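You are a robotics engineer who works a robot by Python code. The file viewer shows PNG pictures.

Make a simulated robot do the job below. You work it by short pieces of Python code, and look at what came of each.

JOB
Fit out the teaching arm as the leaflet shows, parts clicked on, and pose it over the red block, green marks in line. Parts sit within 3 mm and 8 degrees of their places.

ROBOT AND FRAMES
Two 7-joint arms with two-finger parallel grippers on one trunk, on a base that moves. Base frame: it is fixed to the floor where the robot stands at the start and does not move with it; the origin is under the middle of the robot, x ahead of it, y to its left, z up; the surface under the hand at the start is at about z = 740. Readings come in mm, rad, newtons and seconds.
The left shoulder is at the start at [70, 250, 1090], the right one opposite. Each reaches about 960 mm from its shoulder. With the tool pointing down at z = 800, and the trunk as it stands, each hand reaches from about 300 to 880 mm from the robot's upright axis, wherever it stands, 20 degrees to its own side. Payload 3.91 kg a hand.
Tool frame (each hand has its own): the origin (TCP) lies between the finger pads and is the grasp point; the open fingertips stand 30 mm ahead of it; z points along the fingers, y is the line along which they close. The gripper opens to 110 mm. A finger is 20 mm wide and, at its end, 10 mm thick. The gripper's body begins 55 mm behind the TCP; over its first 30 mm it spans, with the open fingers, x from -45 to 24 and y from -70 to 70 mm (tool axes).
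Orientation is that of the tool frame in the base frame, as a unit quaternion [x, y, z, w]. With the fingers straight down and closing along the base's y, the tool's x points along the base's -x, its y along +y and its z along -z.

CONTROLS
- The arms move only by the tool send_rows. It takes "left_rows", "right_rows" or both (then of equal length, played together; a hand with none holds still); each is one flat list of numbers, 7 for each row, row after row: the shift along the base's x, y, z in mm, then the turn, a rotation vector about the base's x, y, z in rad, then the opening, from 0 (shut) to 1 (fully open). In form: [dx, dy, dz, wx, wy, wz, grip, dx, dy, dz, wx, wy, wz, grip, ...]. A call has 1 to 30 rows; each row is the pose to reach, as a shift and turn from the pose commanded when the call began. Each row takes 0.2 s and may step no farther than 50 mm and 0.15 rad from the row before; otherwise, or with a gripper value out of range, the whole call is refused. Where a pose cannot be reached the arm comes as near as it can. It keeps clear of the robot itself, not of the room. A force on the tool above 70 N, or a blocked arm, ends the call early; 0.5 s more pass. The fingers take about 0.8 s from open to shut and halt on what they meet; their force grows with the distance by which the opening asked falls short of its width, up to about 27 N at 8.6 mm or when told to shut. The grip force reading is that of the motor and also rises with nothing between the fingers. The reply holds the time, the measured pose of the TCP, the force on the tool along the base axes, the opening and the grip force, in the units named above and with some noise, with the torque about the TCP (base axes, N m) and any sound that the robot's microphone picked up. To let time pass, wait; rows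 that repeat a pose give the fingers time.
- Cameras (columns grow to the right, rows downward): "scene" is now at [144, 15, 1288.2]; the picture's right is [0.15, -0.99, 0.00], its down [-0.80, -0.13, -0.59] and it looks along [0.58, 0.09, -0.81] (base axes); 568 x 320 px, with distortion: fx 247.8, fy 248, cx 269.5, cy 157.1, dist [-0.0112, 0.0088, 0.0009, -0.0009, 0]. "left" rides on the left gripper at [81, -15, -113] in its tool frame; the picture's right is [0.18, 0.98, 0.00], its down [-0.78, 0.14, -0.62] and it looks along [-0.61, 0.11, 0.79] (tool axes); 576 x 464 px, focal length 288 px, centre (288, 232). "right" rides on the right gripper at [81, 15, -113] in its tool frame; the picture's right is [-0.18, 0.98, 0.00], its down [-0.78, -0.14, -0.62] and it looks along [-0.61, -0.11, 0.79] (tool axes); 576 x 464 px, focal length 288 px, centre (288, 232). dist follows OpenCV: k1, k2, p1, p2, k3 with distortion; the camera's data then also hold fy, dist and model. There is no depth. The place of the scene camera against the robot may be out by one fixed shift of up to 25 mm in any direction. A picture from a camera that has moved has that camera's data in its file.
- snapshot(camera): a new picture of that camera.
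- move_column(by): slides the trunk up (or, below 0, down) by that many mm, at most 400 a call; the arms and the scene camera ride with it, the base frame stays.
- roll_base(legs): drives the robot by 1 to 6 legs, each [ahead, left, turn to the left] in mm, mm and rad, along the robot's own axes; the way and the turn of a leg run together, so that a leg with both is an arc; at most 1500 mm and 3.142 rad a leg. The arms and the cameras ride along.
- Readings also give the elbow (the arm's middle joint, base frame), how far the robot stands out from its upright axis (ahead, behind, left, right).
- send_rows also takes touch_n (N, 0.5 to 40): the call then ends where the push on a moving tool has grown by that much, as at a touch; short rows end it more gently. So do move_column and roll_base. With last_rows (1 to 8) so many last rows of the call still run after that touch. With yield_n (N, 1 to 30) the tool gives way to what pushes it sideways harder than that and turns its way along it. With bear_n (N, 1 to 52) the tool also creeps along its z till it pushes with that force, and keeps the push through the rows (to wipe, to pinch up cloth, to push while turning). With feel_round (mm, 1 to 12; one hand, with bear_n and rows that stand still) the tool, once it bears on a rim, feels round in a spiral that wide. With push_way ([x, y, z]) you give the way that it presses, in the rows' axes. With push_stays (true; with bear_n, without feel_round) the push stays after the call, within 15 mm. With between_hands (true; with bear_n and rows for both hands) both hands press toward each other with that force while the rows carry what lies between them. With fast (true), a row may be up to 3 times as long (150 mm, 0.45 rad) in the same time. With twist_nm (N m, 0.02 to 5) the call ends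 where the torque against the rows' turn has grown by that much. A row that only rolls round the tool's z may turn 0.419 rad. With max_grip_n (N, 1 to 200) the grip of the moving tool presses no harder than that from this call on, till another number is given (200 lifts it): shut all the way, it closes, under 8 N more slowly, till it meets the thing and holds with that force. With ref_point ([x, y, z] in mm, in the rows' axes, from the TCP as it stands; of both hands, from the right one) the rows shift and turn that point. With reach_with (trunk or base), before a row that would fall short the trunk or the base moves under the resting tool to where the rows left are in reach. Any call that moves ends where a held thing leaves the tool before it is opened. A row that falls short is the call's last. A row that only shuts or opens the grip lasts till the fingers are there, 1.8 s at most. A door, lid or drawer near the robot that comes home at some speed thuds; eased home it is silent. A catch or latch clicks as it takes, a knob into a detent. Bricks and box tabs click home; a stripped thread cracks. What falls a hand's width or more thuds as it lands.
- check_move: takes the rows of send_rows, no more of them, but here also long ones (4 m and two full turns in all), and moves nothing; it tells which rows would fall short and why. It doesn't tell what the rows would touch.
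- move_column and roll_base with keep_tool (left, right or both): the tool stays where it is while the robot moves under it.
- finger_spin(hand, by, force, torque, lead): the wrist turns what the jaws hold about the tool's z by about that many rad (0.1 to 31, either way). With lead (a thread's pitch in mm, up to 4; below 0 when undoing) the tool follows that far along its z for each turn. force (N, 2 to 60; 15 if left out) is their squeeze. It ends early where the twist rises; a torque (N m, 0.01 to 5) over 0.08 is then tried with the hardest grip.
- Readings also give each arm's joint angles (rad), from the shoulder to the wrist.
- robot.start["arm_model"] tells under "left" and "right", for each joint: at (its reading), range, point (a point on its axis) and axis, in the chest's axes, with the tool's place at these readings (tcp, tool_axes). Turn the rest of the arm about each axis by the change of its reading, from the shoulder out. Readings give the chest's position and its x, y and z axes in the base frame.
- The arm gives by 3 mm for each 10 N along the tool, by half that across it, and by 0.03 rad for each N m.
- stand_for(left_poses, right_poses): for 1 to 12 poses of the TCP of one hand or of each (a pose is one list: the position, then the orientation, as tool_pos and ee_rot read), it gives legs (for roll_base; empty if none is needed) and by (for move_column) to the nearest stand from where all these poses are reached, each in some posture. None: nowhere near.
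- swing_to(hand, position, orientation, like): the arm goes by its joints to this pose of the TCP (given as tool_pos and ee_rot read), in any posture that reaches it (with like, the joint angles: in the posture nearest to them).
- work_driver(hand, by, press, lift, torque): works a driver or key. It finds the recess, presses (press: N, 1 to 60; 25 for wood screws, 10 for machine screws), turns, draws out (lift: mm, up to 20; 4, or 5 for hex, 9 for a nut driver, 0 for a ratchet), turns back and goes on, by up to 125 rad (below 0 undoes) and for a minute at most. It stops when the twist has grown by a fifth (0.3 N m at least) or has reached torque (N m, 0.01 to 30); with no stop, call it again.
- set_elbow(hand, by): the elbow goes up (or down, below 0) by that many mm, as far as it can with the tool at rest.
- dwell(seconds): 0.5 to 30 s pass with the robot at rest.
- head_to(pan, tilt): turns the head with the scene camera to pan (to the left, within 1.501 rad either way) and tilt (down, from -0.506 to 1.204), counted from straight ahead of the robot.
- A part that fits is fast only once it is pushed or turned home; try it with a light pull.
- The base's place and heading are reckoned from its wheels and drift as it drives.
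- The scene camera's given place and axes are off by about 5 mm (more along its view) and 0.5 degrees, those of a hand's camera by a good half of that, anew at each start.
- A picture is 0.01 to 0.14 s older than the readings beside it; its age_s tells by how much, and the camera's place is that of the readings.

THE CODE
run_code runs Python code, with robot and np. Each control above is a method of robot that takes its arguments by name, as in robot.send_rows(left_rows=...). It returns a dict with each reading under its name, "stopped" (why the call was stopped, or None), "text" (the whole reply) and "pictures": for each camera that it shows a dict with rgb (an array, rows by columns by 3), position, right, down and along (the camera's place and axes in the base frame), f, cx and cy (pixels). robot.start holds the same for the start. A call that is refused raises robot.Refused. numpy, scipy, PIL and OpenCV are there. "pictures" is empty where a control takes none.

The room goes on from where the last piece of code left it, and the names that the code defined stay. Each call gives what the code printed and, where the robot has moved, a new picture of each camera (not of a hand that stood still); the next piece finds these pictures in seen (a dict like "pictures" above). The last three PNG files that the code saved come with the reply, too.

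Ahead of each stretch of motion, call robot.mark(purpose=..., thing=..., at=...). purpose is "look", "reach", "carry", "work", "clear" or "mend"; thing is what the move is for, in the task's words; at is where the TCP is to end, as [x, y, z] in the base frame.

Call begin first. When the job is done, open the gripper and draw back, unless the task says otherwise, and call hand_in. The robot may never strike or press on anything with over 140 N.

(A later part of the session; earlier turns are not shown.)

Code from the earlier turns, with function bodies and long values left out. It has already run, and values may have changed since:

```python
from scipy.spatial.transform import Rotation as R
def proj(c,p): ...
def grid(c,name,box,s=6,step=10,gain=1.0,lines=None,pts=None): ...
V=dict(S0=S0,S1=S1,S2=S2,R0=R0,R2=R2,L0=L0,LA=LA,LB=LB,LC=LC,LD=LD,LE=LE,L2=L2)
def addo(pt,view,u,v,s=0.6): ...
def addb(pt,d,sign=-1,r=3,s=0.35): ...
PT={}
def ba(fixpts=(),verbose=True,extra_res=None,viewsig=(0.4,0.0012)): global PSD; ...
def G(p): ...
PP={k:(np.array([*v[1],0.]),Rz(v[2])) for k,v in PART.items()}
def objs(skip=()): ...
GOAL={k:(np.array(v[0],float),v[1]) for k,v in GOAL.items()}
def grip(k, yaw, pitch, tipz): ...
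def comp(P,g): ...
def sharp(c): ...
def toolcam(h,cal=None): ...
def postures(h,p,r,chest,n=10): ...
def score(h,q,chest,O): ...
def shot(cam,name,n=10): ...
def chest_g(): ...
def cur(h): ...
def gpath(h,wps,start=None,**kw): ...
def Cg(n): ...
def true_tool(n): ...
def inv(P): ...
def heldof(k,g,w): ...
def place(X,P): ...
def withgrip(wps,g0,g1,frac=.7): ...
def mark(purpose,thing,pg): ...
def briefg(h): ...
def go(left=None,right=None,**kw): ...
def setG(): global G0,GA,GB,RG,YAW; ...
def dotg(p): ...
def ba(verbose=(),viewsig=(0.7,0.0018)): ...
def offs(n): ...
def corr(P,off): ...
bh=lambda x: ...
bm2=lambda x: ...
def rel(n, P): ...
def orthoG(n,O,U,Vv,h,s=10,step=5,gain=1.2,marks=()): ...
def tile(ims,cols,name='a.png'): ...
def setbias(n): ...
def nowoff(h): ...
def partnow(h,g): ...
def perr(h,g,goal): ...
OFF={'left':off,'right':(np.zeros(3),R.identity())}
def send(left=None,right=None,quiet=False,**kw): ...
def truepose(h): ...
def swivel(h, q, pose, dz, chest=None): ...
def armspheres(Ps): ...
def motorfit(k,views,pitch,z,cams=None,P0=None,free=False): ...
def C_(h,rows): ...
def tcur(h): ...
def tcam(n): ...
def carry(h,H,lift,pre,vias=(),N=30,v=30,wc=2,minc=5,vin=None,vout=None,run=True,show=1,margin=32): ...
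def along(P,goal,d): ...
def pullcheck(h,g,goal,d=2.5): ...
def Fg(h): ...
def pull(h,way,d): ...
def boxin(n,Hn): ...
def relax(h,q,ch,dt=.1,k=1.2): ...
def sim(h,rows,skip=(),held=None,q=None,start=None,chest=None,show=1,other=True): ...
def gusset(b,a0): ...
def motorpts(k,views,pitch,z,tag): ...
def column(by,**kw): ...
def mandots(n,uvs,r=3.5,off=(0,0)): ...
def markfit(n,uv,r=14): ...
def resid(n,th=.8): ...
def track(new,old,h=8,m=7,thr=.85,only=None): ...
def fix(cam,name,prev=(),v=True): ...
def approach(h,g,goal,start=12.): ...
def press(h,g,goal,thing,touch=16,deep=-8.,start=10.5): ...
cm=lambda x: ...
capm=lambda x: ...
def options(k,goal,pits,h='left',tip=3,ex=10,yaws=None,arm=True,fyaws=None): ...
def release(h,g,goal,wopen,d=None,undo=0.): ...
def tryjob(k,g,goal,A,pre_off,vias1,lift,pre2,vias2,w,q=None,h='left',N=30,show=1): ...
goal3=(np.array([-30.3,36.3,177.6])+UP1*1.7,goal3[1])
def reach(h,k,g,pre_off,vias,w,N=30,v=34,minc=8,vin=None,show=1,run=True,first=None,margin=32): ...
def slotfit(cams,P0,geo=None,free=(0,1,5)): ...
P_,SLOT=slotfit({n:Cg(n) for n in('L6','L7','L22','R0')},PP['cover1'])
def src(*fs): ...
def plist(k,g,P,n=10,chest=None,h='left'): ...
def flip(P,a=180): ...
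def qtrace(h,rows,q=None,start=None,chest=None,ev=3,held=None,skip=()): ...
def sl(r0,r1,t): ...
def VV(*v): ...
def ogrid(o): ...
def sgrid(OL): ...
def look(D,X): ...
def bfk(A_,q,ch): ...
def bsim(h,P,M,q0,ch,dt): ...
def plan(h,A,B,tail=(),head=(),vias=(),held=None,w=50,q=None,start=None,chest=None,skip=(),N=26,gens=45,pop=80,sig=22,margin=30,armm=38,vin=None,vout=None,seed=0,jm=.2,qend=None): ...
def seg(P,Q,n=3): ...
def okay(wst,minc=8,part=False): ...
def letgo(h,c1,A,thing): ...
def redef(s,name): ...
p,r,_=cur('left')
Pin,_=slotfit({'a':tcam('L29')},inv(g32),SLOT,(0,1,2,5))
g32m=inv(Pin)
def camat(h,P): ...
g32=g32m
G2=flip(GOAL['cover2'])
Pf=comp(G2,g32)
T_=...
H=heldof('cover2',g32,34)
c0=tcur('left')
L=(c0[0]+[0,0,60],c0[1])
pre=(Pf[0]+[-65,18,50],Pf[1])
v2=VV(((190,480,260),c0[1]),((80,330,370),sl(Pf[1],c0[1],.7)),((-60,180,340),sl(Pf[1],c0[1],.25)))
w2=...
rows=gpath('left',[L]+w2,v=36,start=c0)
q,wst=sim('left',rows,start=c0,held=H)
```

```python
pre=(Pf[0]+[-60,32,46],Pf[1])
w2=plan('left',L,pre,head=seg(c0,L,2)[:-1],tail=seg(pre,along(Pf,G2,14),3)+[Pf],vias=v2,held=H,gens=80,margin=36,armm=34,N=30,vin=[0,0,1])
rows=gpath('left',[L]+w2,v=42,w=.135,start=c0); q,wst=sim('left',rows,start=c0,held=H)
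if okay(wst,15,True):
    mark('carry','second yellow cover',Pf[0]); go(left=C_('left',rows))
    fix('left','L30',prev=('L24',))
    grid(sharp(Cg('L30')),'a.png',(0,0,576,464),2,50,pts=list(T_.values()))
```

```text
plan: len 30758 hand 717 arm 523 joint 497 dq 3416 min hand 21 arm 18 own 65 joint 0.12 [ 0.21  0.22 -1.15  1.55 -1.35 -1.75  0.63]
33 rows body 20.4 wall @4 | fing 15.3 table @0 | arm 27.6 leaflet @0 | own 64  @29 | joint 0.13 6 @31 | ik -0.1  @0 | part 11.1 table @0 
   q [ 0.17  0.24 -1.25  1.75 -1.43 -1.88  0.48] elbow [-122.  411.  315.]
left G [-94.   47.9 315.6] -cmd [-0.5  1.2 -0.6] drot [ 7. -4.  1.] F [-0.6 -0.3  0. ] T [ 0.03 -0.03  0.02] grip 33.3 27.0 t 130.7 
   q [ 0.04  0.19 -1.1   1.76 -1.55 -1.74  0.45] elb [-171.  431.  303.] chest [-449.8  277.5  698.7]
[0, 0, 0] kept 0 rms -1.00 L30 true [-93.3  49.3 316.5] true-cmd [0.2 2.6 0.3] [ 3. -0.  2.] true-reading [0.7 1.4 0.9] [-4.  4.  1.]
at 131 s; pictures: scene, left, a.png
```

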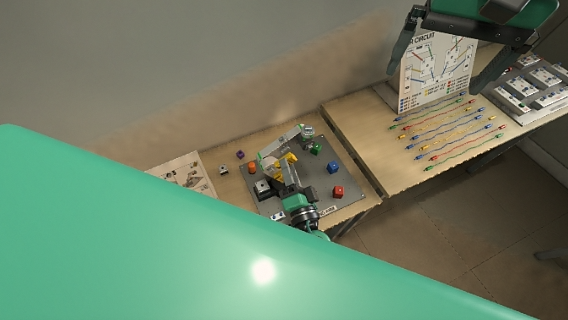

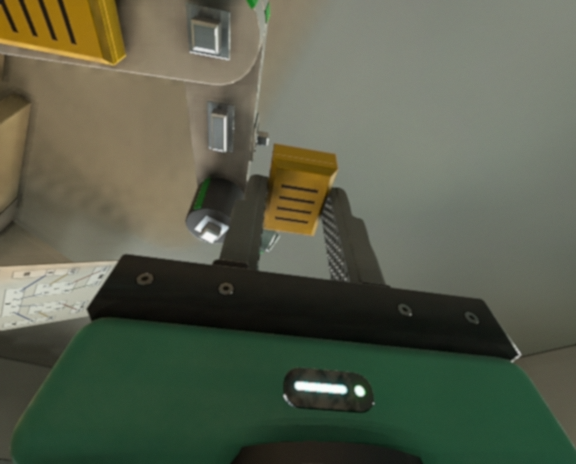

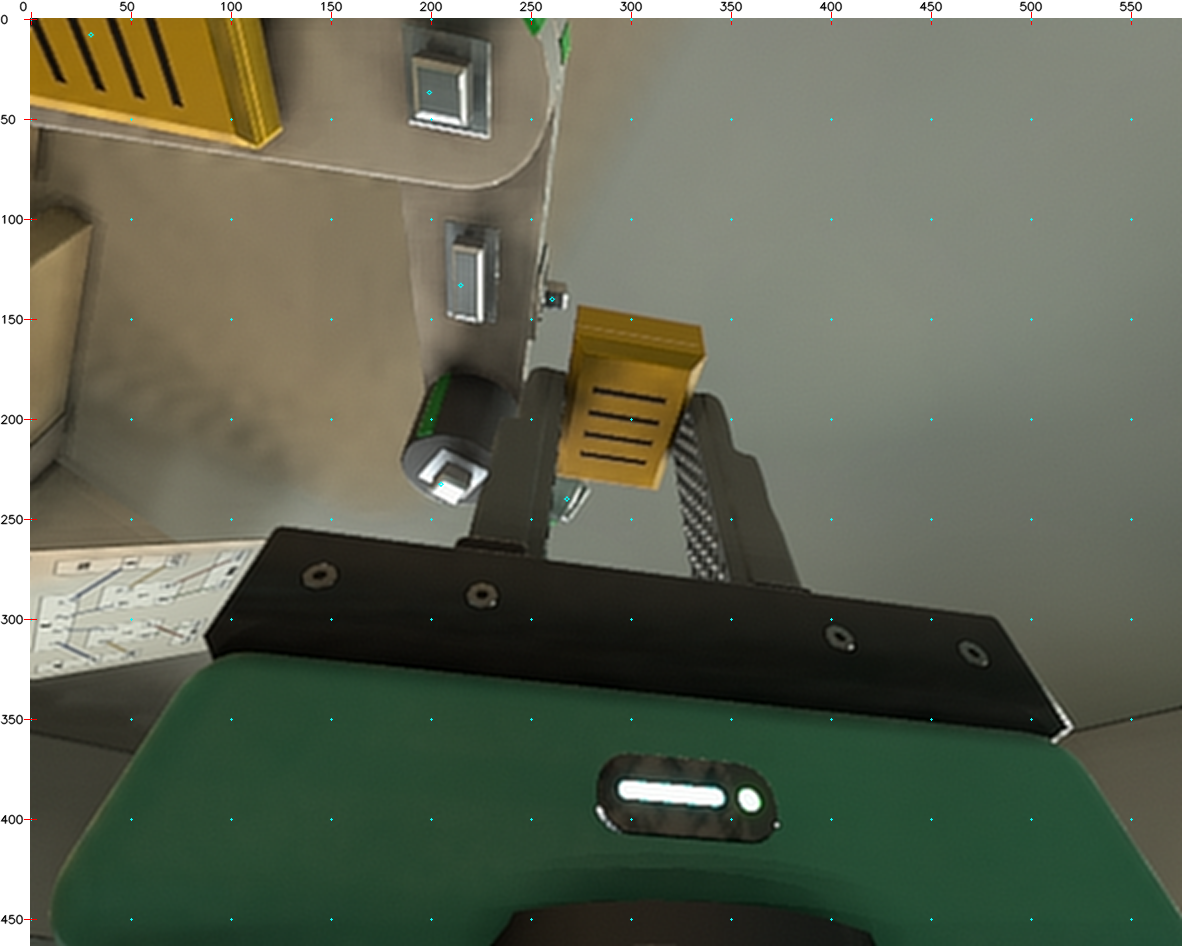

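```python
FA=np.array([0,-.866,.5]); FU=np.array([0,.5,.866])
ims=[orthoG('L30',[-30.3,71.3,238],FA,FU,24,s=9),orthoG('L30',[-38.3,71.3,238],FA,FU,24,s=9),orthoG('L30',[-30.3-14.9,*goal3[0][1:]],FA,FU,24,s=9),
     orthoG('L30',[0,13,271],FA,FU,24,s=9),orthoG('L30',[-8,13,271],FA,FU,24,s=9),orthoG('L24',[0,13,271],FA,FU,24,s=9),
     orthoG('L30',[-37,-42,304],FA,FU,24,s=9),orthoG('L24',[-37,-42,304],FA,FU,24,s=9),orthoG('L26',[-37,-42,304],FA,FU,24,s=9)]
tile(ims,3); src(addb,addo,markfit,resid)
```

```text
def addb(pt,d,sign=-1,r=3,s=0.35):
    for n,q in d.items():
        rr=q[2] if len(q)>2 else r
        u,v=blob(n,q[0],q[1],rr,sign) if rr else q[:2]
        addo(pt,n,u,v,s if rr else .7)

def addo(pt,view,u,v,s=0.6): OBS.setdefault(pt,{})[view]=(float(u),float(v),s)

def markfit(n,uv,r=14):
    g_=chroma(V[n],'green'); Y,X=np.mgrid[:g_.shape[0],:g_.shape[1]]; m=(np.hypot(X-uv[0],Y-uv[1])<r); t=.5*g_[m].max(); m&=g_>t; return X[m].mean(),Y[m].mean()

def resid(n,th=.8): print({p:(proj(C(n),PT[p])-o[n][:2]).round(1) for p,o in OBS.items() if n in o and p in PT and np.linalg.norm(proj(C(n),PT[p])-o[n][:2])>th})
at 131 s; pictures: a.png
```

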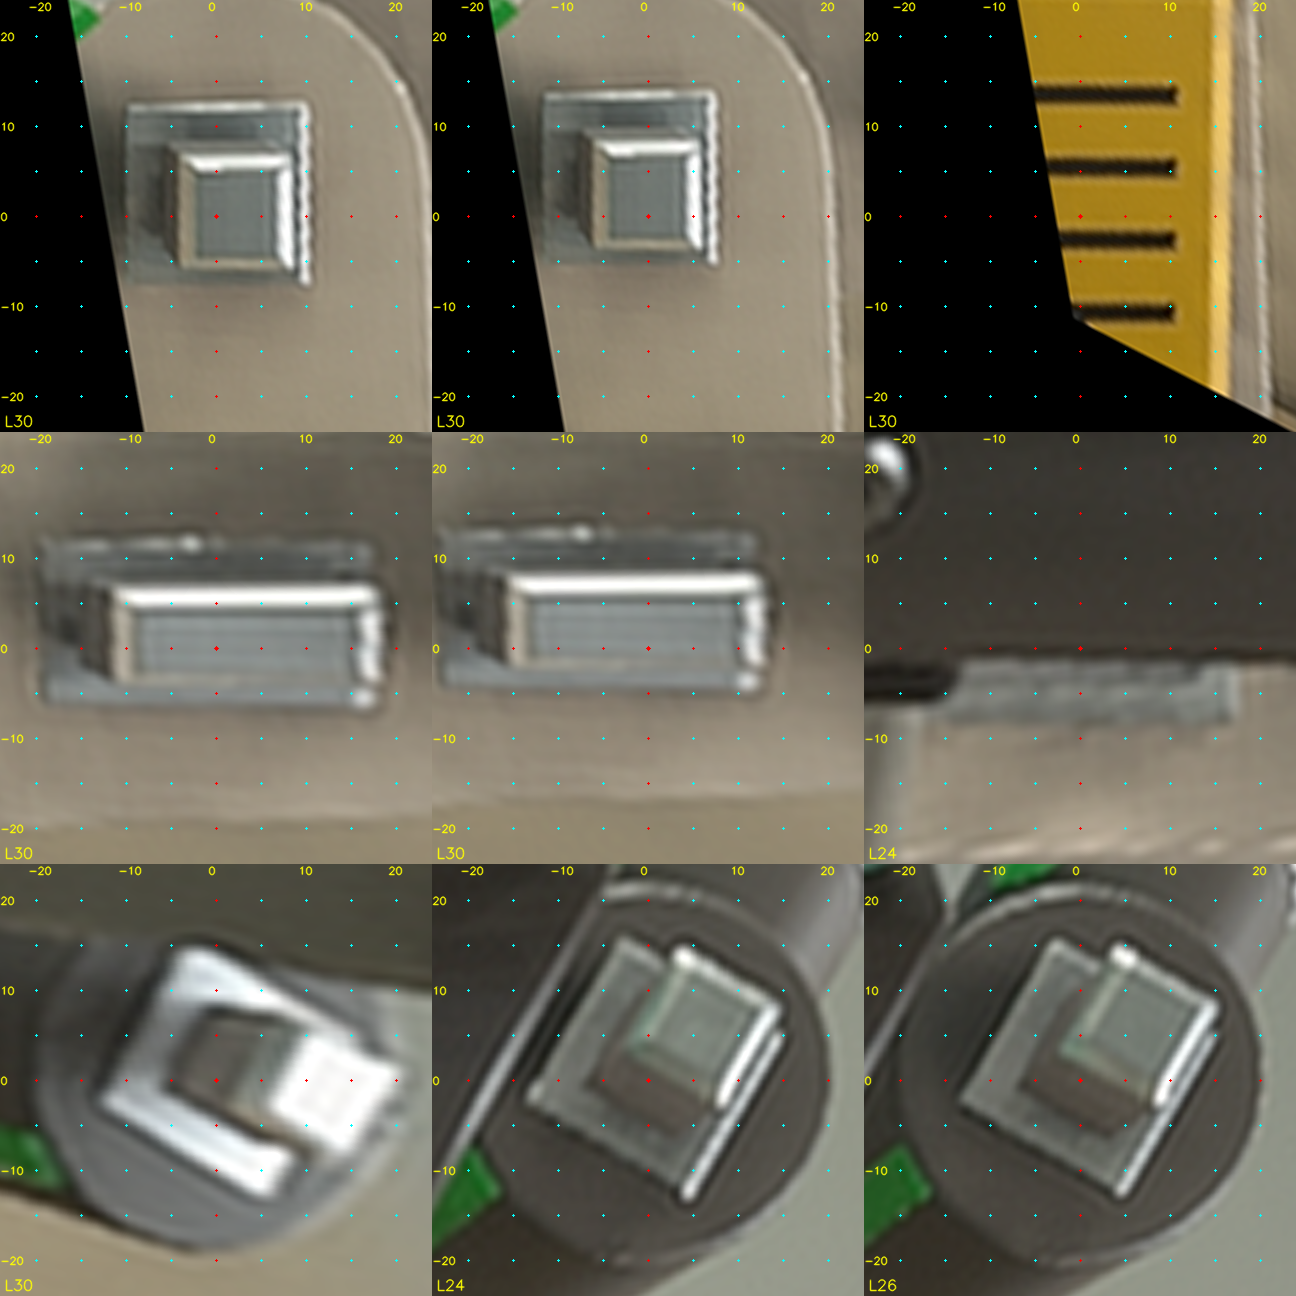

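```python
def addort(pt,n,O,U,Vv,x,y,s=.4):
    u,v=proj(Cg(n),np.array(O,float)+np.array(U)*x+np.array(Vv)*y); addo(pt,n,u,v,s)
Pc1,_=slotfit({'a':Cg('L26')},goal3,SLOT,(0,1,2,5)); print(Pc1[0])
sx=np.sign(Pc1[1].apply([1,0,0])@FA); sy=np.sign(Pc1[1].apply([0,1,0])@FU)
for i,(k_,y) in enumerate(zip((1.5,.5,-.5,-1.5),(13.5,5.4,-2.7,-10.7))):
    X=place(np.array([sx*SLOT[1]/2,sy*k_*SLOT[0],SLOT[2]]),Pc1)
    addo(f'c1s{i}','L26',*proj(Cg('L26'),X),.3); addort(f'c1s{i}','L30',[-45.2,*goal3[0][1:]],FA,FU,[10.8,10.7,10.6,10.5][i],y,.5)
Ow=[-37,-42,304]
for i,(a,b,c) in enumerate(zip([(-2.8,15.7),(-13,-2),(4.6,-12.5),(6.3,5.8)],[(-2.7,15.5),(-13,-2.2),(4.5,-12.3),(6.7,5.9)],[(-2.5,14.3),(-12.3,-2.5),(5.5,-12.8),(13.5,-1.3)])):
    addort(f'wp{i}','L24',Ow,FA,FU,*a,.6); addort(f'wp{i}','L26',Ow,FA,FU,*b,.6); addort(f'wp{i}','L30',Ow,FA,FU,*c,.6)
for i,(a,c) in enumerate(zip([(17.3,-8.0)],[(17.3,-6.2)])):
    addort(f'fp{i}','L24',[0,13,271],FA,FU,*a,.8); addort(f'fp{i}','L30',[0,13,271],FA,FU,*c,.8)
ba(('L30','L26','L24')); offs('L30'); resid('L30',.5)
for p in['c1s0','c1s3','wp0','wp1','wp2','wp3','fp0']: print(p,G(PT[p]).round(1),PSD[p].round(1))
ims=[orthoG('L30',[-30.3,71.3,238.2],FA,FU,24,s=9,marks=[(20,20)]),orthoG('L30',[-38.3,71.3,238.2],FA,FU,24,s=9,marks=[(9,9)]),orthoG('L30',[-37,-42,304],FA,FU,24,s=9),
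     orthoG('L30',[0,13,271],FA,FU,24,s=9),orthoG('L30',[-8,13,271],FA,FU,24,s=9),orthoG('L24',[0,13,271],FA,FU,24,s=9)]
tile(ims,3)
```

```text
slots: shift [ 0.26 -0.51  1.65  0.    0.   -0.75] [] unexplained 0.29
[-31.951  37.625 179.382]
L24 19 rms 0.36 [-0.5  0.   0.4] [1.  0.6 0.2] sd [0.4 0.4 0.4]
L26 18 rms 0.13 [ 0.2 -0.7 -0.7] [0.4 0.6 0. ] sd [0.4 0.5 0.4]
L30 9 rms 0.32 [-0.2 -0.2 -1.3] [ 0.1 -0.5  0.2] sd [1.  0.6 0.5]
L30 true [-94.   50.  315.4] true-cmd [-0.5  3.3 -0.6] [3. 0. 2.] true-reading [-0.   2.1 -0. ] [-4.  4.  1.]
{'wp0': array([0.2, 0.9]), 'wp3': array([-0.2, -0.9])}
c1s0 [-45.6  35.1 194.9] [1.5 0.6 0.4]
c1s3 [-45.7  23.3 173.8] [1.5 0.7 0.4]
wp0 [-39.3 -31.2 314. ] [1.6 1.1 1.2]
wp1 [-38.4 -31.4 294.5] [1.5 1.1 1.1]
wp2 [-38.6 -51.5 294.3] [1.5 1.3 1.1]
wp3 [-47.3 -41.5 304.1] [1.5 1.2 1.1]
fp0 [  1.7  -6.1 273.4] [2.1 1.3 1. ]
at 131 s; pictures: a.png
```

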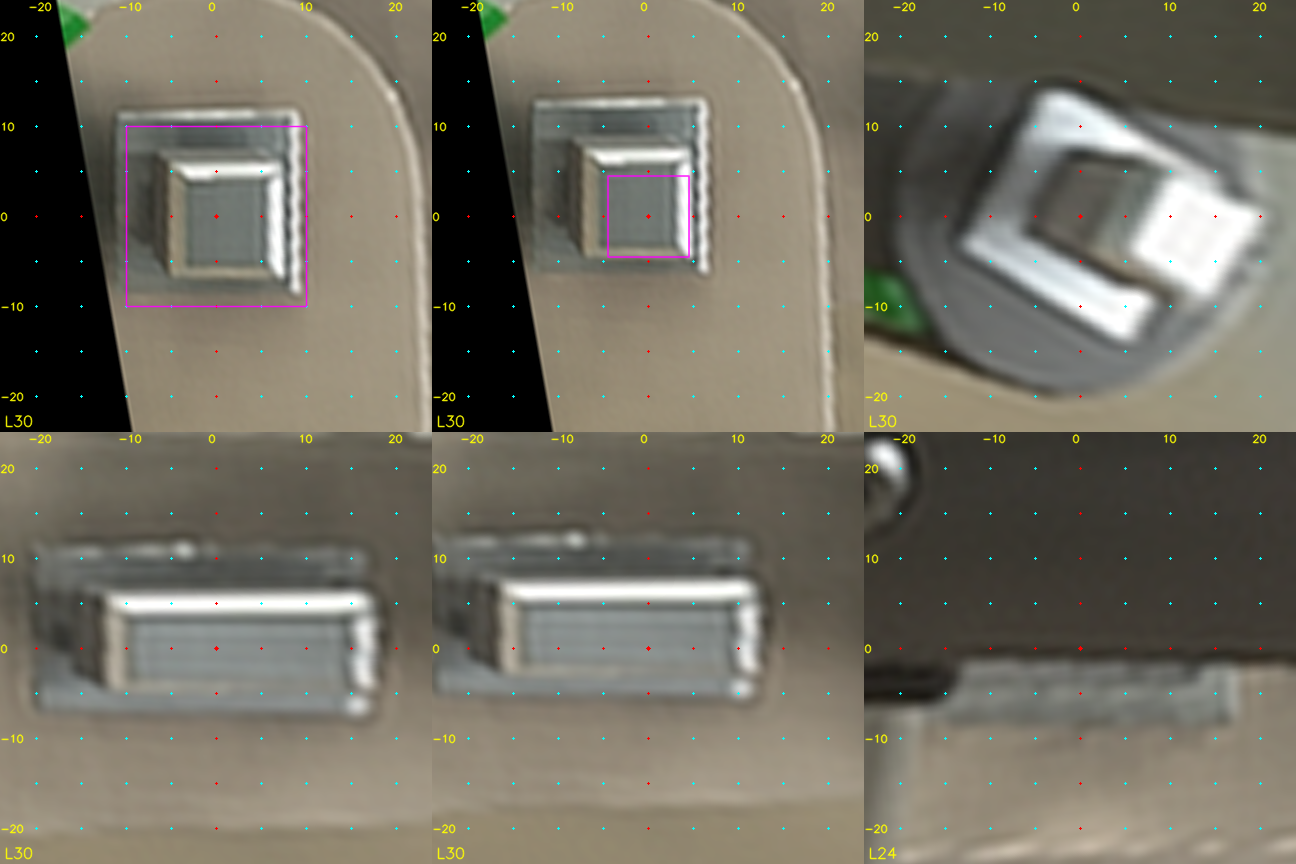

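```python
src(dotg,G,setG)
OFF['left']=offs('L30')
goal4=(np.array([0.3,15.3,271.85]),flip(GOAL['cover2'])[1]); print(goal4[1].as_matrix().round(3).T)
Pf=comp(goal4,g32); c=tcur('left'); e=c[0]-Pf[0]
wps=[(Pf[0]+[-32,e[1]*.25,e[2]*.25],Pf[1]),along(Pf,goal4,14)]
rows=gpath('left',wps,start=c,v=22); q,wst=sim('left',rows,start=c,held=H)
if okay(wst,15,True):
    go(left=C_('left',rows)); shot('left','L31'); grid(sharp(Cg('L31')),'b.png',(0,0,576,464),2,50)
    tile([orthoG('L31',[-30.3,72.9,239.2],FA,FU,24,s=9,marks=[(20,20)]),orthoG('L31',[-38.3,72.9,239.2],FA,FU,24,s=9,marks=[(9,9)]),orthoG('L31',[-45.6,*Pc1[0][1:]],FA,FU,24,s=9)],3)
```

```text
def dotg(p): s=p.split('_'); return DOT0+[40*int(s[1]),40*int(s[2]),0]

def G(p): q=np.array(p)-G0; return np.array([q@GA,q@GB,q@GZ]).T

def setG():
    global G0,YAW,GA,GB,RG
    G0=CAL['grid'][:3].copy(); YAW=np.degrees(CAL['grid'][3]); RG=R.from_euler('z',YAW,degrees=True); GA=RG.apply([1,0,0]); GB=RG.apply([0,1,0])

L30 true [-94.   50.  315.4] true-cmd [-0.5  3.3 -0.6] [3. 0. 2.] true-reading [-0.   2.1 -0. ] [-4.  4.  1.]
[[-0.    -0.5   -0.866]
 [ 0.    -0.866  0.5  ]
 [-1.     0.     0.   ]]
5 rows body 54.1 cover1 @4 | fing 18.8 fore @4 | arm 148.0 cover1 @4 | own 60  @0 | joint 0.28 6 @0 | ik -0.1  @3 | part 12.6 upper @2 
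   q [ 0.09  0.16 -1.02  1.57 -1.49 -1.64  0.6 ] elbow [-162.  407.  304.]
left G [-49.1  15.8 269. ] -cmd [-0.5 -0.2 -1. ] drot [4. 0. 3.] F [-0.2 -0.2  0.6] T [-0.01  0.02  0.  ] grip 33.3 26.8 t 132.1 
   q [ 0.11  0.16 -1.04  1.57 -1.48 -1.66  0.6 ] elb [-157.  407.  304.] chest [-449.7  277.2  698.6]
at 132 s; pictures: scene, left, b.png, a.png
```

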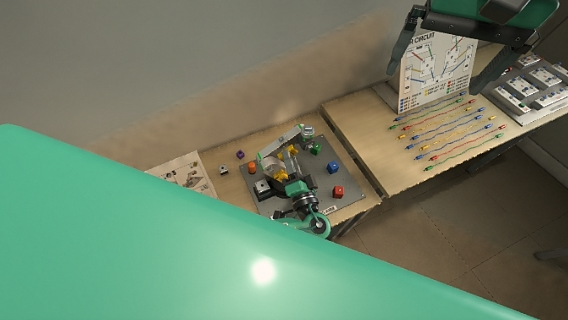

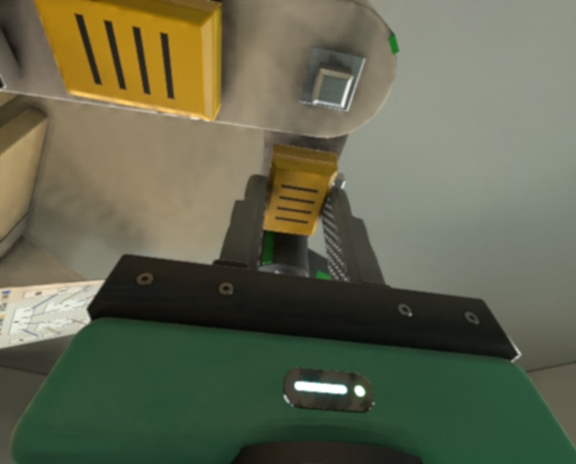

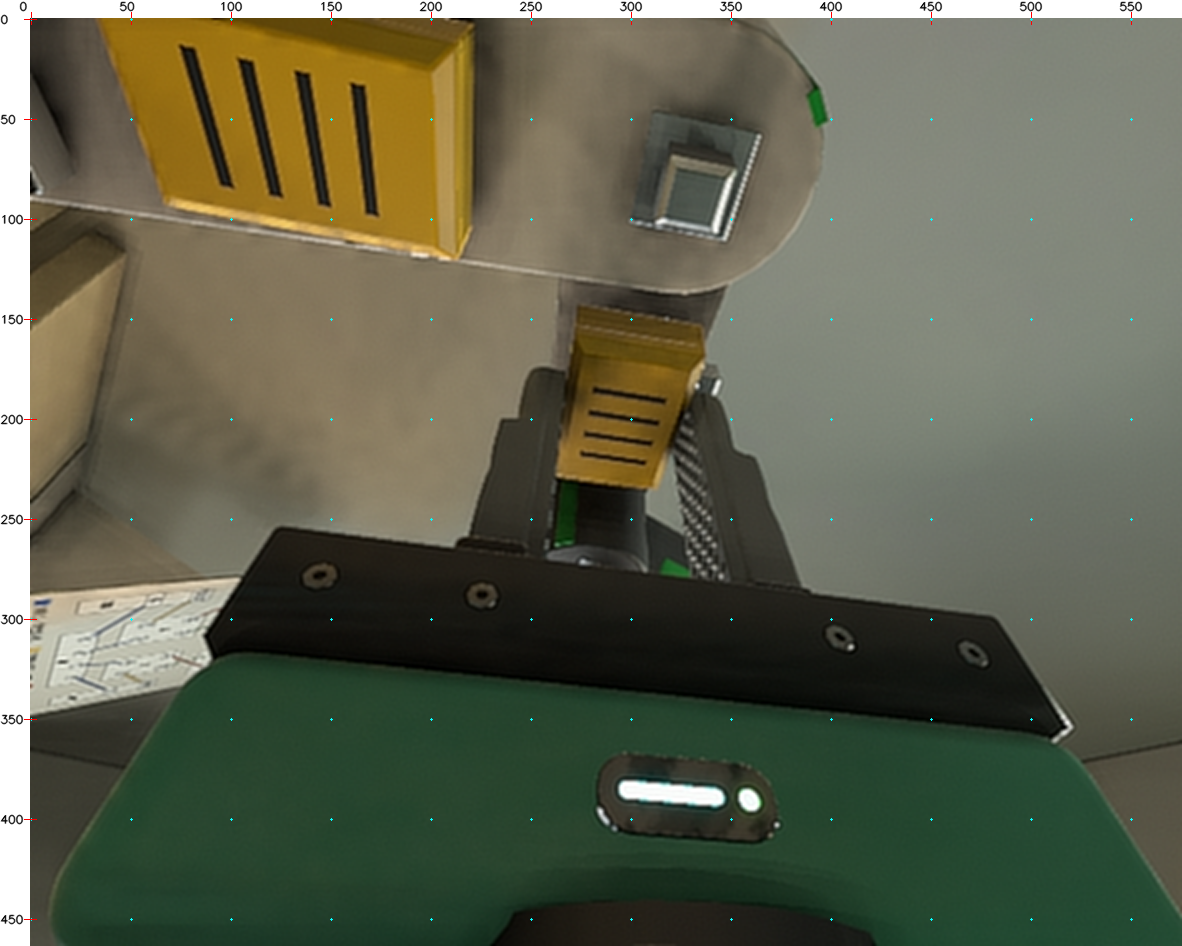

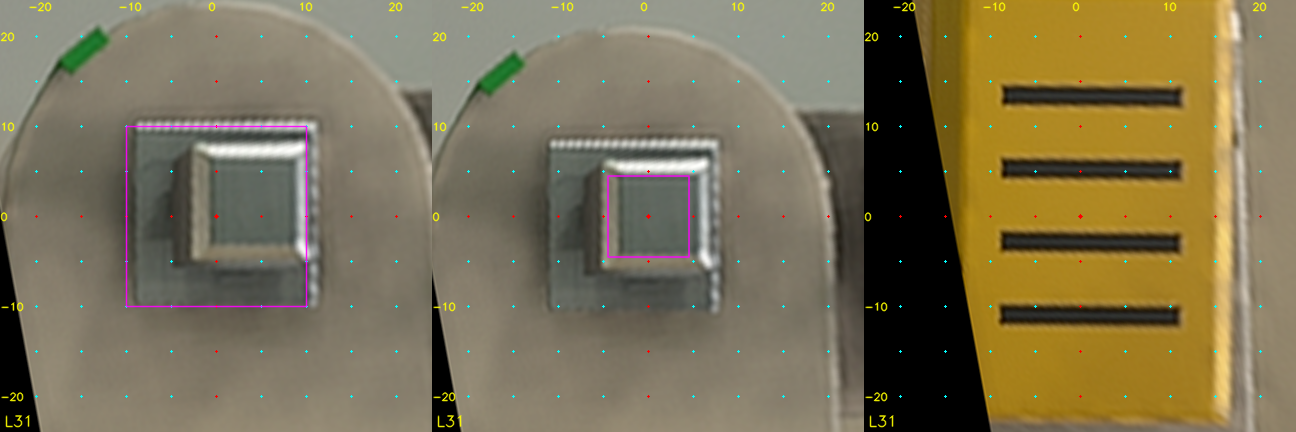

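```python
Oc=[-45.6,*Pc1[0][1:]]
for i,(k_,y) in enumerate(zip((1.5,.5,-.5,-1.5),(13.3,5.2,-2.9,-11.05))):
    addort(f'c1s{i}','L31',Oc,FA,FU,[11.2,11.15,11.1,11.05][i],y,.4)
    X=place(np.array([-sx*SLOT[1]/2,sy*k_*SLOT[0],SLOT[2]]),Pc1); addo(f'c1t{i}','L26',*proj(Cg('L26'),X),.3); addort(f'c1t{i}','L31',Oc,FA,FU,[-8.6,-8.65,-8.7,-8.8][i],y,.4)
addort('es','L30',[-38.3,71.3,238.2],FA,FU,-1.2,1.8); addort('es','L31',[-38.3,72.9,239.2],FA,FU,1.1,0.2)
for i,(a,b) in enumerate(zip([(-11,11.5),(8.8,11.5),(8.8,-8.2)],[(-8.8,10.1),(11.1,10.1),(11.1,-9.8)])):
    addort(f'ep{i}','L30',[-30.3,71.3,238.2],FA,FU,*a,.6); addort(f'ep{i}','L31',[-30.3,72.9,239.2],FA,FU,*b,.6)
ba(('L30','L31','L26')); offs('L30'); o=offs('L31'); resid('L31',.5)
for p in['c1s0','c1s3','c1t0','c1t3','es','ep0','ep1','ep2','wp0','wp1','wp2','wp3','fp0']: print(p,G(PT[p]).round(1),PSD[p].round(1))
ims=[orthoG('L30',[0,15.3,271.85],FA,FU,24,s=9,marks=[(36,18)]),orthoG('L30',[-8,15.3,271.85],FA,FU,24,s=9,marks=[(25,7)]),orthoG('L24',[0,15.3,271.85],FA,FU,24,s=9,marks=[(36,18)])]
tile(ims,3)
```

```text
L26 22 rms 0.13 [ 0.2 -0.5 -0.8] [ 0.6  0.6 -0.2] sd [0.3 0.5 0.4]
L30 13 rms 0.29 [-0.2 -0.1 -1. ] [-0.4 -0.9  1. ] sd [0.8 0.6 0.5]
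L31 12 rms 0.07 [-0.7 -0.9 -0.8] [ 0.7 -0.2 -0.5] sd [0.6 0.6 0.5]
L30 true [-93.8  49.8 315.6] true-cmd [-45.3  33.8  45.7] [10. -0.  1.] true-reading [-44.8  34.   46.7] [ 5. -1. -2.]
L31 true [-48.6  17.8 269.3] true-cmd [-0.1  1.8 -0.6] [2. 4. 1.] true-reading [0.4 2.  0.4] [-2.  3. -2.]
{}
c1s0 [-45.6  35.1 195. ] [1.3 0.6 0.4]
c1s3 [-45.8  23.2 173.9] [1.3 0.7 0.4]
c1t0 [-45.8  52.3 185.2] [1.3 0.6 0.3]
c1t3 [-46.   40.5 164.1] [1.3 0.6 0.4]
es [-35.9  72.1 239.2] [1.5 0.9 0.5]
ep0 [-28.2  85.9 242.7] [1.7 0.9 0.6]
ep1 [-28.3  68.5 252.7] [1.7 1.  0.6]
ep2 [-27.7  58.2 235.4] [1.7 1.1 0.5]
wp0 [-39.6 -31.2 313.9] [1.4 1.  1.1]
wp1 [-38.7 -31.4 294.5] [1.3 1.  0.9]
wp2 [-38.9 -51.5 294.3] [1.3 1.2 0.9]
wp3 [-47.6 -41.4 304.1] [1.3 1.1 1. ]
fp0 [  1.5  -6.1 273.5] [1.8 1.2 0.9]
at 132 s; pictures: a.png
```

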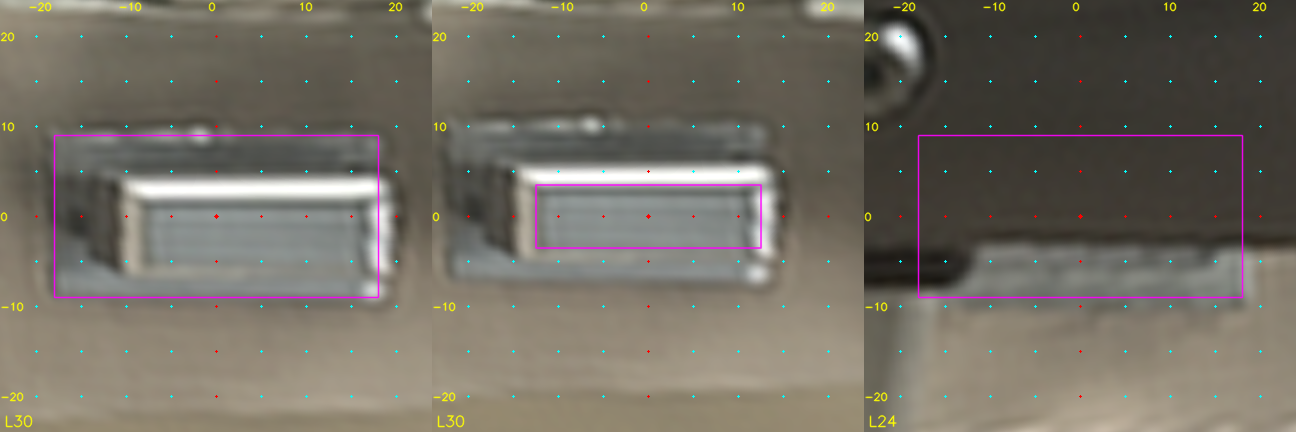

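```python
OFF['left']=offs('L31')
goal4=(np.array([1.0,15.3,271.85])+.6*FA,goal4[1])
r=press('left',g32,goal4,'second yellow cover',touch=13,deep=-7)
off0=OFF['left']; shot('left','L32')
tile([orthoG('L32',[-28.1,72.1,239.2],FA,FU,24,s=9,marks=[(20,20)]),orthoG('L32',[-35.9,72.1,239.2],FA,FU,24,s=9,marks=[(9,9)]),orthoG('L32',[-45.8,*Pc1[0][1:]],FA,FU,24,s=9)],3)
```

```text
L31 true [-48.6  17.8 269.3] true-cmd [-0.1  1.8 -0.6] [2. 4. 1.] true-reading [0.4 2.  0.4] [-2.  3. -2.]
   part vs seat (seat axes): [ 0.9  0.5 14.2] rot [-0.1 -0.2  0.1]
  >> heard: snap
  >> stopped in row 8 (left hand): the force on the tool changed by as much as was asked; the commanded pose now lies on the row's line, as far along as the tool got
left G [-37.6  17.9 269.1] -cmd [-0.   1.1 -1.1] drot [3. 4. 2.] F [-2.3  0.1 -1. ] T [-0.   -0.02  0.  ] grip 33.3 26.6 t 134.3 
   q [ 0.11  0.17 -1.02  1.57 -1.47 -1.65  0.6 ] elb [-150.  408.  305.] chest [-449.6  277.5  698.6]
   part vs seat (seat axes): [ 0.  -0.   3.2] rot [ 0.  0. -0.]
at 134 s; pictures: scene, left, a.png
```

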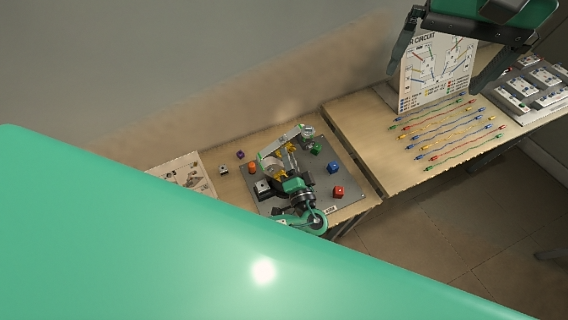

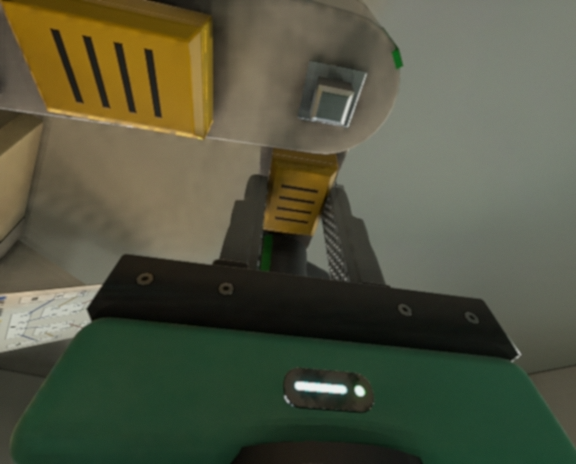

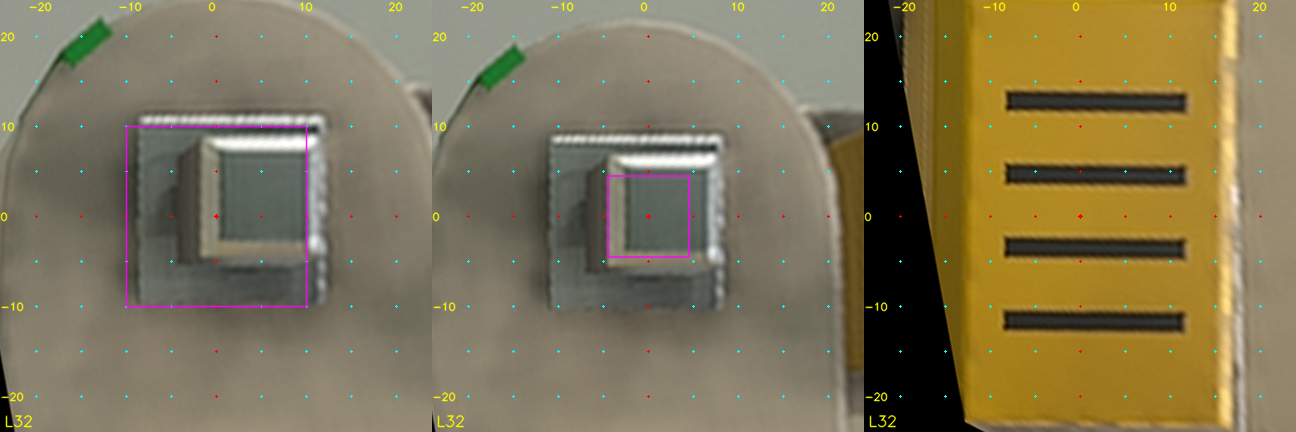

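```python
Oc=[-45.8,*Pc1[0][1:]]
for i,y in enumerate((12.75,4.6,-3.55,-11.65)):
    addort(f'c1s{i}','L32',Oc,FA,FU,[11.8,11.7,11.7,11.6][i],y,.4); addort(f'c1t{i}','L32',Oc,FA,FU,[-8.2,-8.3,-8.35,-8.4][i],y,.4)
addort('es','L32',[-35.9,72.1,239.2],FA,FU,1.9,0.8)
for i,b in enumerate([(-8.5,10.6),(11.8,10.7),(11.8,-9.6)]): addort(f'ep{i}','L32',[-28.1,72.1,239.2],FA,FU,*b,.6)
ba(('L32',)); offs('L32'); print(comp(inv(goal4),comp(true_tool('L32'),inv(g32)))[0].round(1),G(PT['es']).round(1),G(PT['c1s0']).round(1))
mark('work','second yellow cover (light pull to check it)',tcur('left')[0]+np.array([-3.5,0,0]))
pull('left',np.array([-1.,0,0]),3.6)
```

```text
L32 12 rms 0.12 [-0.4 -1.1 -0.6] [ 0.8 -0.2 -0. ] sd [0.5 0.6 0.4]
L32 true [-37.2  18.9 269.3] true-cmd [ 0.3  2.1 -0.8] [1. 3. 1.] true-reading [0.3 1.  0.3] [-2. -1. -1.]
[ 0.1 -0.4  2.8] [-36.6  72.  239.1] [-46.   35.  195.1]
left G [-37.6  17.8 269. ] -cmd [ 3.5  1.  -1.1] drot [3. 4. 2.] F [ 1.7  0.8 -1.6] T [-0.03 -0.01  0.01] grip 33.3 27.1 t 135.3 
   q [ 0.11  0.17 -1.02  1.57 -1.47 -1.65  0.6 ] elb [-150.  409.  305.] chest [-449.5  277.7  698.7]
   force along the stud -1.7
at 135 s; pictures: scene
```

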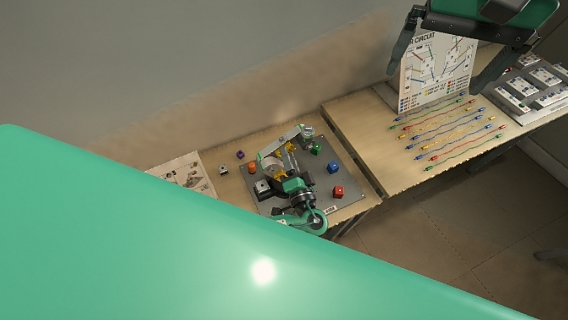

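```python
pull('left',np.array([-1.,0,0]),1.8)
PP['cover2']=(goal4[0]+[-2.8,0,0],goal4[1]); PP['cover1']=(np.array([-31.5,37.7,179.5]),goal3[1])
FR=goal4[1]
GOAL['small1']=(np.array([-30.5,72.3,239.2]),FR)
GOAL['small2']=(np.array([-39.5,-41.4,304.2]),R.from_matrix(np.array([[0,0,1.],[0,1,0],[-1,0,0]]).T))
print(GOAL['small2'][1].as_matrix().T, np.linalg.det(GOAL['small2'][1].as_matrix()))
options('small1',GOAL['small1'],[-35,-25,-15,0,15,25,35],tip=8)
options('small2',GOAL['small2'],[-35,-25,-15,0,15,25,35],tip=8)
```

```text
left G [-37.6  17.8 269. ] -cmd [ 5.3  1.  -1.1] drot [3. 4. 2.] F [ 7.1  0.  -1.2] T [-0.01 -0.01  0.02] grip 33.3 27.0 t 136.2 
   q [ 0.11  0.17 -1.02  1.57 -1.47 -1.65  0.6 ] elb [-153.  408.  309.] chest [-449.3  278.5  697.6]
   force along the stud -7.1
[[ 0.  0.  1.]
 [ 0.  1.  0.]
 [-1.  0.  0.]] 0.9999999999999993
== small1               -35         -25         -15           0          15          25          35
pick   -90   7beac/59   20beac/49   34beac/35   29leaf/19    5leaf/9        .           .       [0. 1. 0.]
pick     0      .           .       28wall/28   32leaf/19   10leaf/-6    9leaf/-5    8leaf/7    [-1.  0.  0.]
pick    90      .       17leaf/12   12leaf/9    32leaf/19   52beac/35   39beac/49   26beac/59   [-0. -1. -0.]
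pick   180   7leaf/7     9leaf/-5   10leaf/-6   22wall/19       .           .           .       [ 1. -0. -0.]
fit    -90  69cove/75   72cove/67   74cove/62   77cove/43   74cove/0    72cove/-2   60wris/5    [-0.  -0.9  0.5]
fit      0  41cove/5    54cove/15   65cove/13   77cove/43   88uppe/66   84uppe/76   79uppe/85   [0.  0.5 0.9]
fit     90  57wris/5    72wris/-2   74cove/0    77cove/43   74cove/62   72cove/67   69cove/75   [ 0.   0.9 -0.5]
fit    180  79uppe/85   84uppe/76   88uppe/66   78cove/43   70cove/13   53moto/15   30moto/5    [-0.  -0.5 -0.9]
== small2               -35         -25         -15           0          15          25          35
pick   -90  20leaf/54   29leaf/79   40leaf/103  55leaf/124  62whit/130  50whit/134  37whit/118  [-0.6  0.8  0. ]
pick     0  15leaf/34   27leaf/64   38leaf/94   57leaf/124  56fing/109  50fing/92   45fing/80   [-0.8 -0.6  0. ]
pick    90  23whit/118  36whit/134  49whit/130  65leaf/124  39leaf/103  18leaf/79       .       [ 0.6 -0.8  0. ]
pick   180  45fing/81   50fing/112  54fing/120  62fing/124  38leaf/94   13leaf/64       .       [0.8 0.6 0. ]
fit    -90  79wris/-99  84wris/0    88wris/-24  92wris/41   88wris/77   83cove/82   73cove/95   [ 0.  1. -0.]
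fit      0  64wris/23   73wris/23   82wris/30   92wris/41   88wris/41   76moto/35   53moto/26   [ 0.  0. -1.]
fit     90  63cove/95   73cove/82   84cove/77   92wris/41   88wris/-24  84wris/0    79wris/-99  [ 0. -1. -0.]
fit    180  56cove/26   70cove/35   83cove/41   92wris/41   86wris/30   78wris/23   70wris/23   [ 0. -0.  1.]
at 136 s; pictures: scene
```

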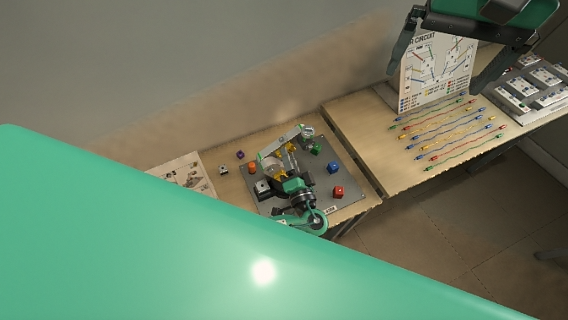

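```python
def pbest(k,g,P,h='left',chest=None,n=10):
    ch=chest or chest_g(); pose=comp(P,g); OA=objs((k,)); L=[(score(h,q,ch,OA)[0],q) for q in postures(h,*pose,ch,n)]
    if not L: return 'none'
    s,q=max(L,key=lambda x:min(x[0],60)-10*abs(x[1][2]+1.15)); return 'x%s z%s s%3d %s'%(pose[1].apply([1,0,0]).round(1),pose[1].apply([0,0,1]).round(1),s,q.round(1))
for k,L_ in(('small1',[(90,20),(-90,-20)]),('small2',[(y,p) for y in(-90,0,90,180) for p in(-20,20)])):
    for y,p in L_: print(k,'pick',y,p,pbest(k,grip(k,y,p,8),PP[k]))
    for y in(-90,0,90,180):
        for p in(-20,20): print(k,'  fit',y,p,pbest(k,grip(k,y,p,8),GOAL[k]))
```

```text
small1 pick 90 20 x[-0.  -0.9 -0.3] z[ 0.   0.3 -0.9] s 49 [ 1.1  0.5 -2.2  1.1  1.5 -1.   3.1]
small1 pick -90 -20 x[0.  0.9 0.3] z[ 0.   0.3 -0.9] s 49 [ 1.1  0.5 -2.2  1.1  1.5 -1.  -0. ]
small1   fit -90 -20 x[-0.3 -0.8  0.5] z[ 0.9 -0.3  0.2] s 64 [-0.1  0.3 -1.   1.6 -1.7 -1.5 -2.4]
small1   fit -90 20 x[ 0.3 -0.8  0.5] z[ 0.9  0.3 -0.2] s 29 [-0.  -0.1 -0.8  1.5 -1.4 -1.9 -2.6]
small1   fit 0 -20 x[-0.3  0.5  0.8] z[0.9 0.2 0.3] s 36 [-0.  -0.  -0.8  1.3 -1.9 -1.8 -0.8]
small1   fit 0 20 x[0.3 0.5 0.8] z[ 0.9 -0.2 -0.3] s 71 [-0.   0.3 -1.   1.8 -1.1 -1.6 -1. ]
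small1   fit 90 -20 x[-0.3  0.8 -0.5] z[ 0.9  0.3 -0.2] s 29 [-0.  -0.1 -0.8  1.5 -1.4 -1.9  0.6]
small1   fit 90 20 x[ 0.3  0.8 -0.5] z[ 0.9 -0.3  0.2] s 64 [-0.1  0.3 -1.   1.6 -1.7 -1.5  0.7]
small1   fit 180 -20 x[-0.3 -0.5 -0.8] z[ 0.9 -0.2 -0.3] s 71 [-0.   0.3 -1.   1.8 -1.1 -1.6  2.1]
small1   fit 180 20 x[ 0.3 -0.5 -0.8] z[0.9 0.2 0.3] s 36 [-0.  -0.  -0.8  1.3 -1.9 -1.8  2.3]
small2 pick -90 -20 x[-0.6  0.7  0.3] z[-0.2  0.3 -0.9] s 91 [-0.1  1.1 -1.3  1.8  0.6 -1.   0.9]
small2 pick -90 20 x[-0.6  0.7 -0.3] z[ 0.2 -0.3 -0.9] s134 [-0.4  1.1 -1.3  1.8 -0.7 -0.7  1.9]
small2 pick 0 -20 x[-0.7 -0.6  0.3] z[-0.3 -0.2 -0.9] s 79 [-0.2  1.2 -1.3  1.8  0.5 -0.3  2.5]
small2 pick 0 20 x[-0.7 -0.6 -0.3] z[ 0.3  0.2 -0.9] s100 [-0.3  1.  -1.3  1.9 -0.1 -1.2  2.9]
small2 pick 90 -20 x[ 0.6 -0.7  0.3] z[ 0.2 -0.3 -0.9] s134 [-0.4  1.1 -1.3  1.8 -0.7 -0.7 -1.3]
small2 pick 90 20 x[ 0.6 -0.7 -0.3] z[-0.2  0.3 -0.9] s 91 [-0.1  1.1 -1.3  1.8  0.6 -1.  -2.2]
small2 pick 180 -20 x[0.7 0.6 0.3] z[ 0.3  0.2 -0.9] s122 [-0.3  1.  -1.3  1.9 -0.1 -1.2 -0.2]
small2 pick 180 20 x[ 0.7  0.6 -0.3] z[-0.3 -0.2 -0.9] s 79 [-0.2  1.2 -1.3  1.8  0.5 -0.3 -0.7]
small2   fit -90 -20 x[-0.3  0.9 -0. ] z[ 0.9  0.3 -0. ] s 12 [ 0.2 -0.3 -0.8  1.2 -1.6 -1.9  0. ]
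small2   fit -90 20 x[ 0.3  0.9 -0. ] z[ 0.9 -0.3  0. ] s 65 [ 0.3  0.2 -1.3  1.7 -1.2 -1.7 -0. ]
small2   fit 0 -20 x[-0.3  0.  -0.9] z[ 0.9  0.  -0.3] s 23 [ 0.3 -0.  -1.   1.6 -1.1 -1.9  1.4]
small2   fit 0 20 x[ 0.3  0.  -0.9] z[0.9 0.  0.3] s 39 [ 0.2 -0.1 -1.   1.2 -1.7 -1.8  1.7]
small2   fit 90 -20 x[-0.3 -0.9 -0. ] z[ 0.9 -0.3 -0. ] s 65 [ 0.3  0.2 -1.3  1.7 -1.2 -1.7  3.1]
small2   fit 90 20 x[ 0.3 -0.9 -0. ] z[0.9 0.3 0. ] s 12 [ 0.2 -0.3 -0.8  1.2 -1.6 -1.9 -3.1]
small2   fit 180 -20 x[-0.3 -0.   0.9] z[ 0.9 -0.   0.3] s 39 [ 0.2 -0.1 -1.   1.2 -1.7 -1.8 -1.5]
small2   fit 180 20 x[ 0.3 -0.   0.9] z[ 0.9  0.  -0.3] s 23 [ 0.3 -0.  -1.   1.6 -1.1 -1.9 -1.7]
at 136 s; pictures: none, as the robot has not moved
```

```python
def evalrows(h,rows,tail,start,q=None,held=None,skip=(),chest=None):
    q,wst=sim(h,rows,start=start,q=q,held=held,chest=chest); q2,w2=sim(h,gpath(h,tail,v=22,start=rows[-1]),q=q,start=rows[-1],skip=skip,held=held,chest=chest); return q2,wst
c1,A=release('left',g32,goal4,46,d=45,undo=-3.5)
c1=(true_tool('L32')[0],c1[1],c1[2]); A=(c1[0]+[-40,0,0],c1[1],c1[2])
RES={}
for y,p,ga in((90,20,0),(-90,-20,-90)):
    g=grip('small1',y,p,8); Gs=flip(GOAL['small1'],ga); Pk=comp(PP['small1'],g); Pf=comp(Gs,g); print('=====',y,p,Pf[1].apply([1,0,0]).round(1))
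    pre=(Pk[0]+[0,-15,65],Pk[1]); v1=VV(((-60,130,290),sl(A[1],Pk[1],.35)),((70,175,230),sl(A[1],Pk[1],.75)))
    w1=plan('left',A,pre,head=[c1],tail=seg(pre,Pk),vias=v1,w=48,gens=50,margin=32,armm=34,N=26)
    rows=[c1]+gpath('left',withgrip([A]+w1,A[2],48/110),v=40,w=.135,start=c1); q,_=evalrows('left',rows[2:],[(*Pk,48/110)],rows[1],skip=('small1',))
    H=heldof('small1',g,32); L=(Pk[0]+[0,0,50],Pk[1]); pre2=(Pf[0]+[-50,0,0],Pf[1]); v2=VV(((70,175,200),sl(Pk[1],Pf[1],.3)),((-60,140,250),sl(Pk[1],Pf[1],.7)))
    w2=plan('left',L,pre2,tail=seg(pre2,Pf),vias=v2,held=H,gens=50,margin=32,armm=34,N=26,q=q,start=(*Pk,0),vin=[0,0,1])
    r2=gpath('left',[L]+w2,v=40,w=.135,start=(*Pk,0)); evalrows('left',r2,[along(Pf,Gs,1)],(*Pk,0),q=q,held=H); RES[y]=(g,Gs,rows,r2)
```

```text
===== 90 20 [ 0.3  0.8 -0.5]
  plan: len 14333 hand 3 arm 0 joint 0 dq 1378 min hand 21 arm 34 own 54 joint 0.24 [ 0.28 -0.11  0.39  1.12 -0.52 -1.51  2.08]
24 rows body 28.2 fore @18 | fing 14.4 upper @5 | arm 47.4 fore @23 | own 54  @17 | joint 0.25 2 @20 | ik -0.1  @0 
   q [ 0.28 -0.15  0.36  1.3  -0.55 -1.68  2.03] elbow [-174.  281.  322.]
5 rows body 45.8 beacon @4 | fing 8.0 table @4 | arm 40.6 leaflet @4 | own 73  @0 | joint 0.25 2 @0 | ik -0.1  @3 
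   q [ 0.28 -0.11  0.38  1.12 -0.52 -1.51  2.09] elbow [-162.  293.  320.]
  plan: len 18164 hand 16 arm 0 joint 0 dq 1611 min hand 19 arm 40 own 30 joint 0.22 [ 0.02  0.31 -1.12  1.6  -1.58 -1.62  0.74]
28 rows body 28.1 fore @6 | fing 13.9 fore @18 | arm 42.6 leaflet @0 | own 30  @27 | joint 0.22 6 @15 | ik -0.0  @0 | part 11.1 table @0 
   q [-0.02  0.25 -1.17  1.58 -1.64 -1.68  0.71] elbow [-169.  466.  306.]
4 rows body 74.6 cover1 @3 | fing 9.5 upper @3 | arm 153.4 fing2 @3 | own 34  @0 | joint 0.34 6 @0 | ik -0.1  @2 | part 1.5 upper @3 
   q [ 0.01  0.3  -1.11  1.6  -1.59 -1.61  0.74] elbow [-145.  473.  311.]
===== -90 -20 [-0.3 -0.5 -0.8]
  plan: len 12700 hand 185 arm 66 joint 30 dq 1552 min hand 19 arm 26 own 54 joint 0.19 [ 0.26 -0.05  0.28  1.12 -0.42 -1.54 -1.  ]
19 rows body 26.0 leaflet @18 | fing 18.7 upper @3 | arm 52.1 fore @17 | own 57  @10 | joint 0.18 6 @11 | ik -0.0  @0 
   q [ 0.25 -0.07  0.24  1.3  -0.42 -1.72 -1.03] elbow [-159.  309.  316.]
5 rows body 26.6 leaflet @0 | fing 8.0 table @4 | arm 32.5 leaflet @4 | own 84  @0 | joint 0.3 6 @0 | ik -0.1  @3 
   q [ 0.26 -0.05  0.27  1.12 -0.41 -1.55 -0.99] elbow [-151.  315.  316.]
  plan: len 37141 hand 269 arm 0 joint 7 dq 3731 min hand 18 arm 36 own 18 joint 0.19 [-0.1   0.21 -0.91  1.84 -1.22 -1.54  2.07]
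38 rows body 21.8 leaflet @1 | fing 18.1 table @0 | arm 34.2 leaflet @0 | own 17  @37 | joint 0.19 6 @4 | ik -0.0  @0 | part 10.1 table @0 
   q [-0.14  0.15 -0.97  1.82 -1.31 -1.59  2.08] elbow [-229.  472.  303.]
4 rows body 87.5 upper @3 | fing 9.5 upper @3 | arm 176.6 upper @3 | own 21  @0 | joint 0.42 6 @0 | ik -0.1  @2 | part 1.5 upper @3 
   q [-0.1   0.2  -0.91  1.84 -1.23 -1.54  2.06] elbow [-201.  475.  304.]
at 136 s; pictures: none, as the robot has not moved
```

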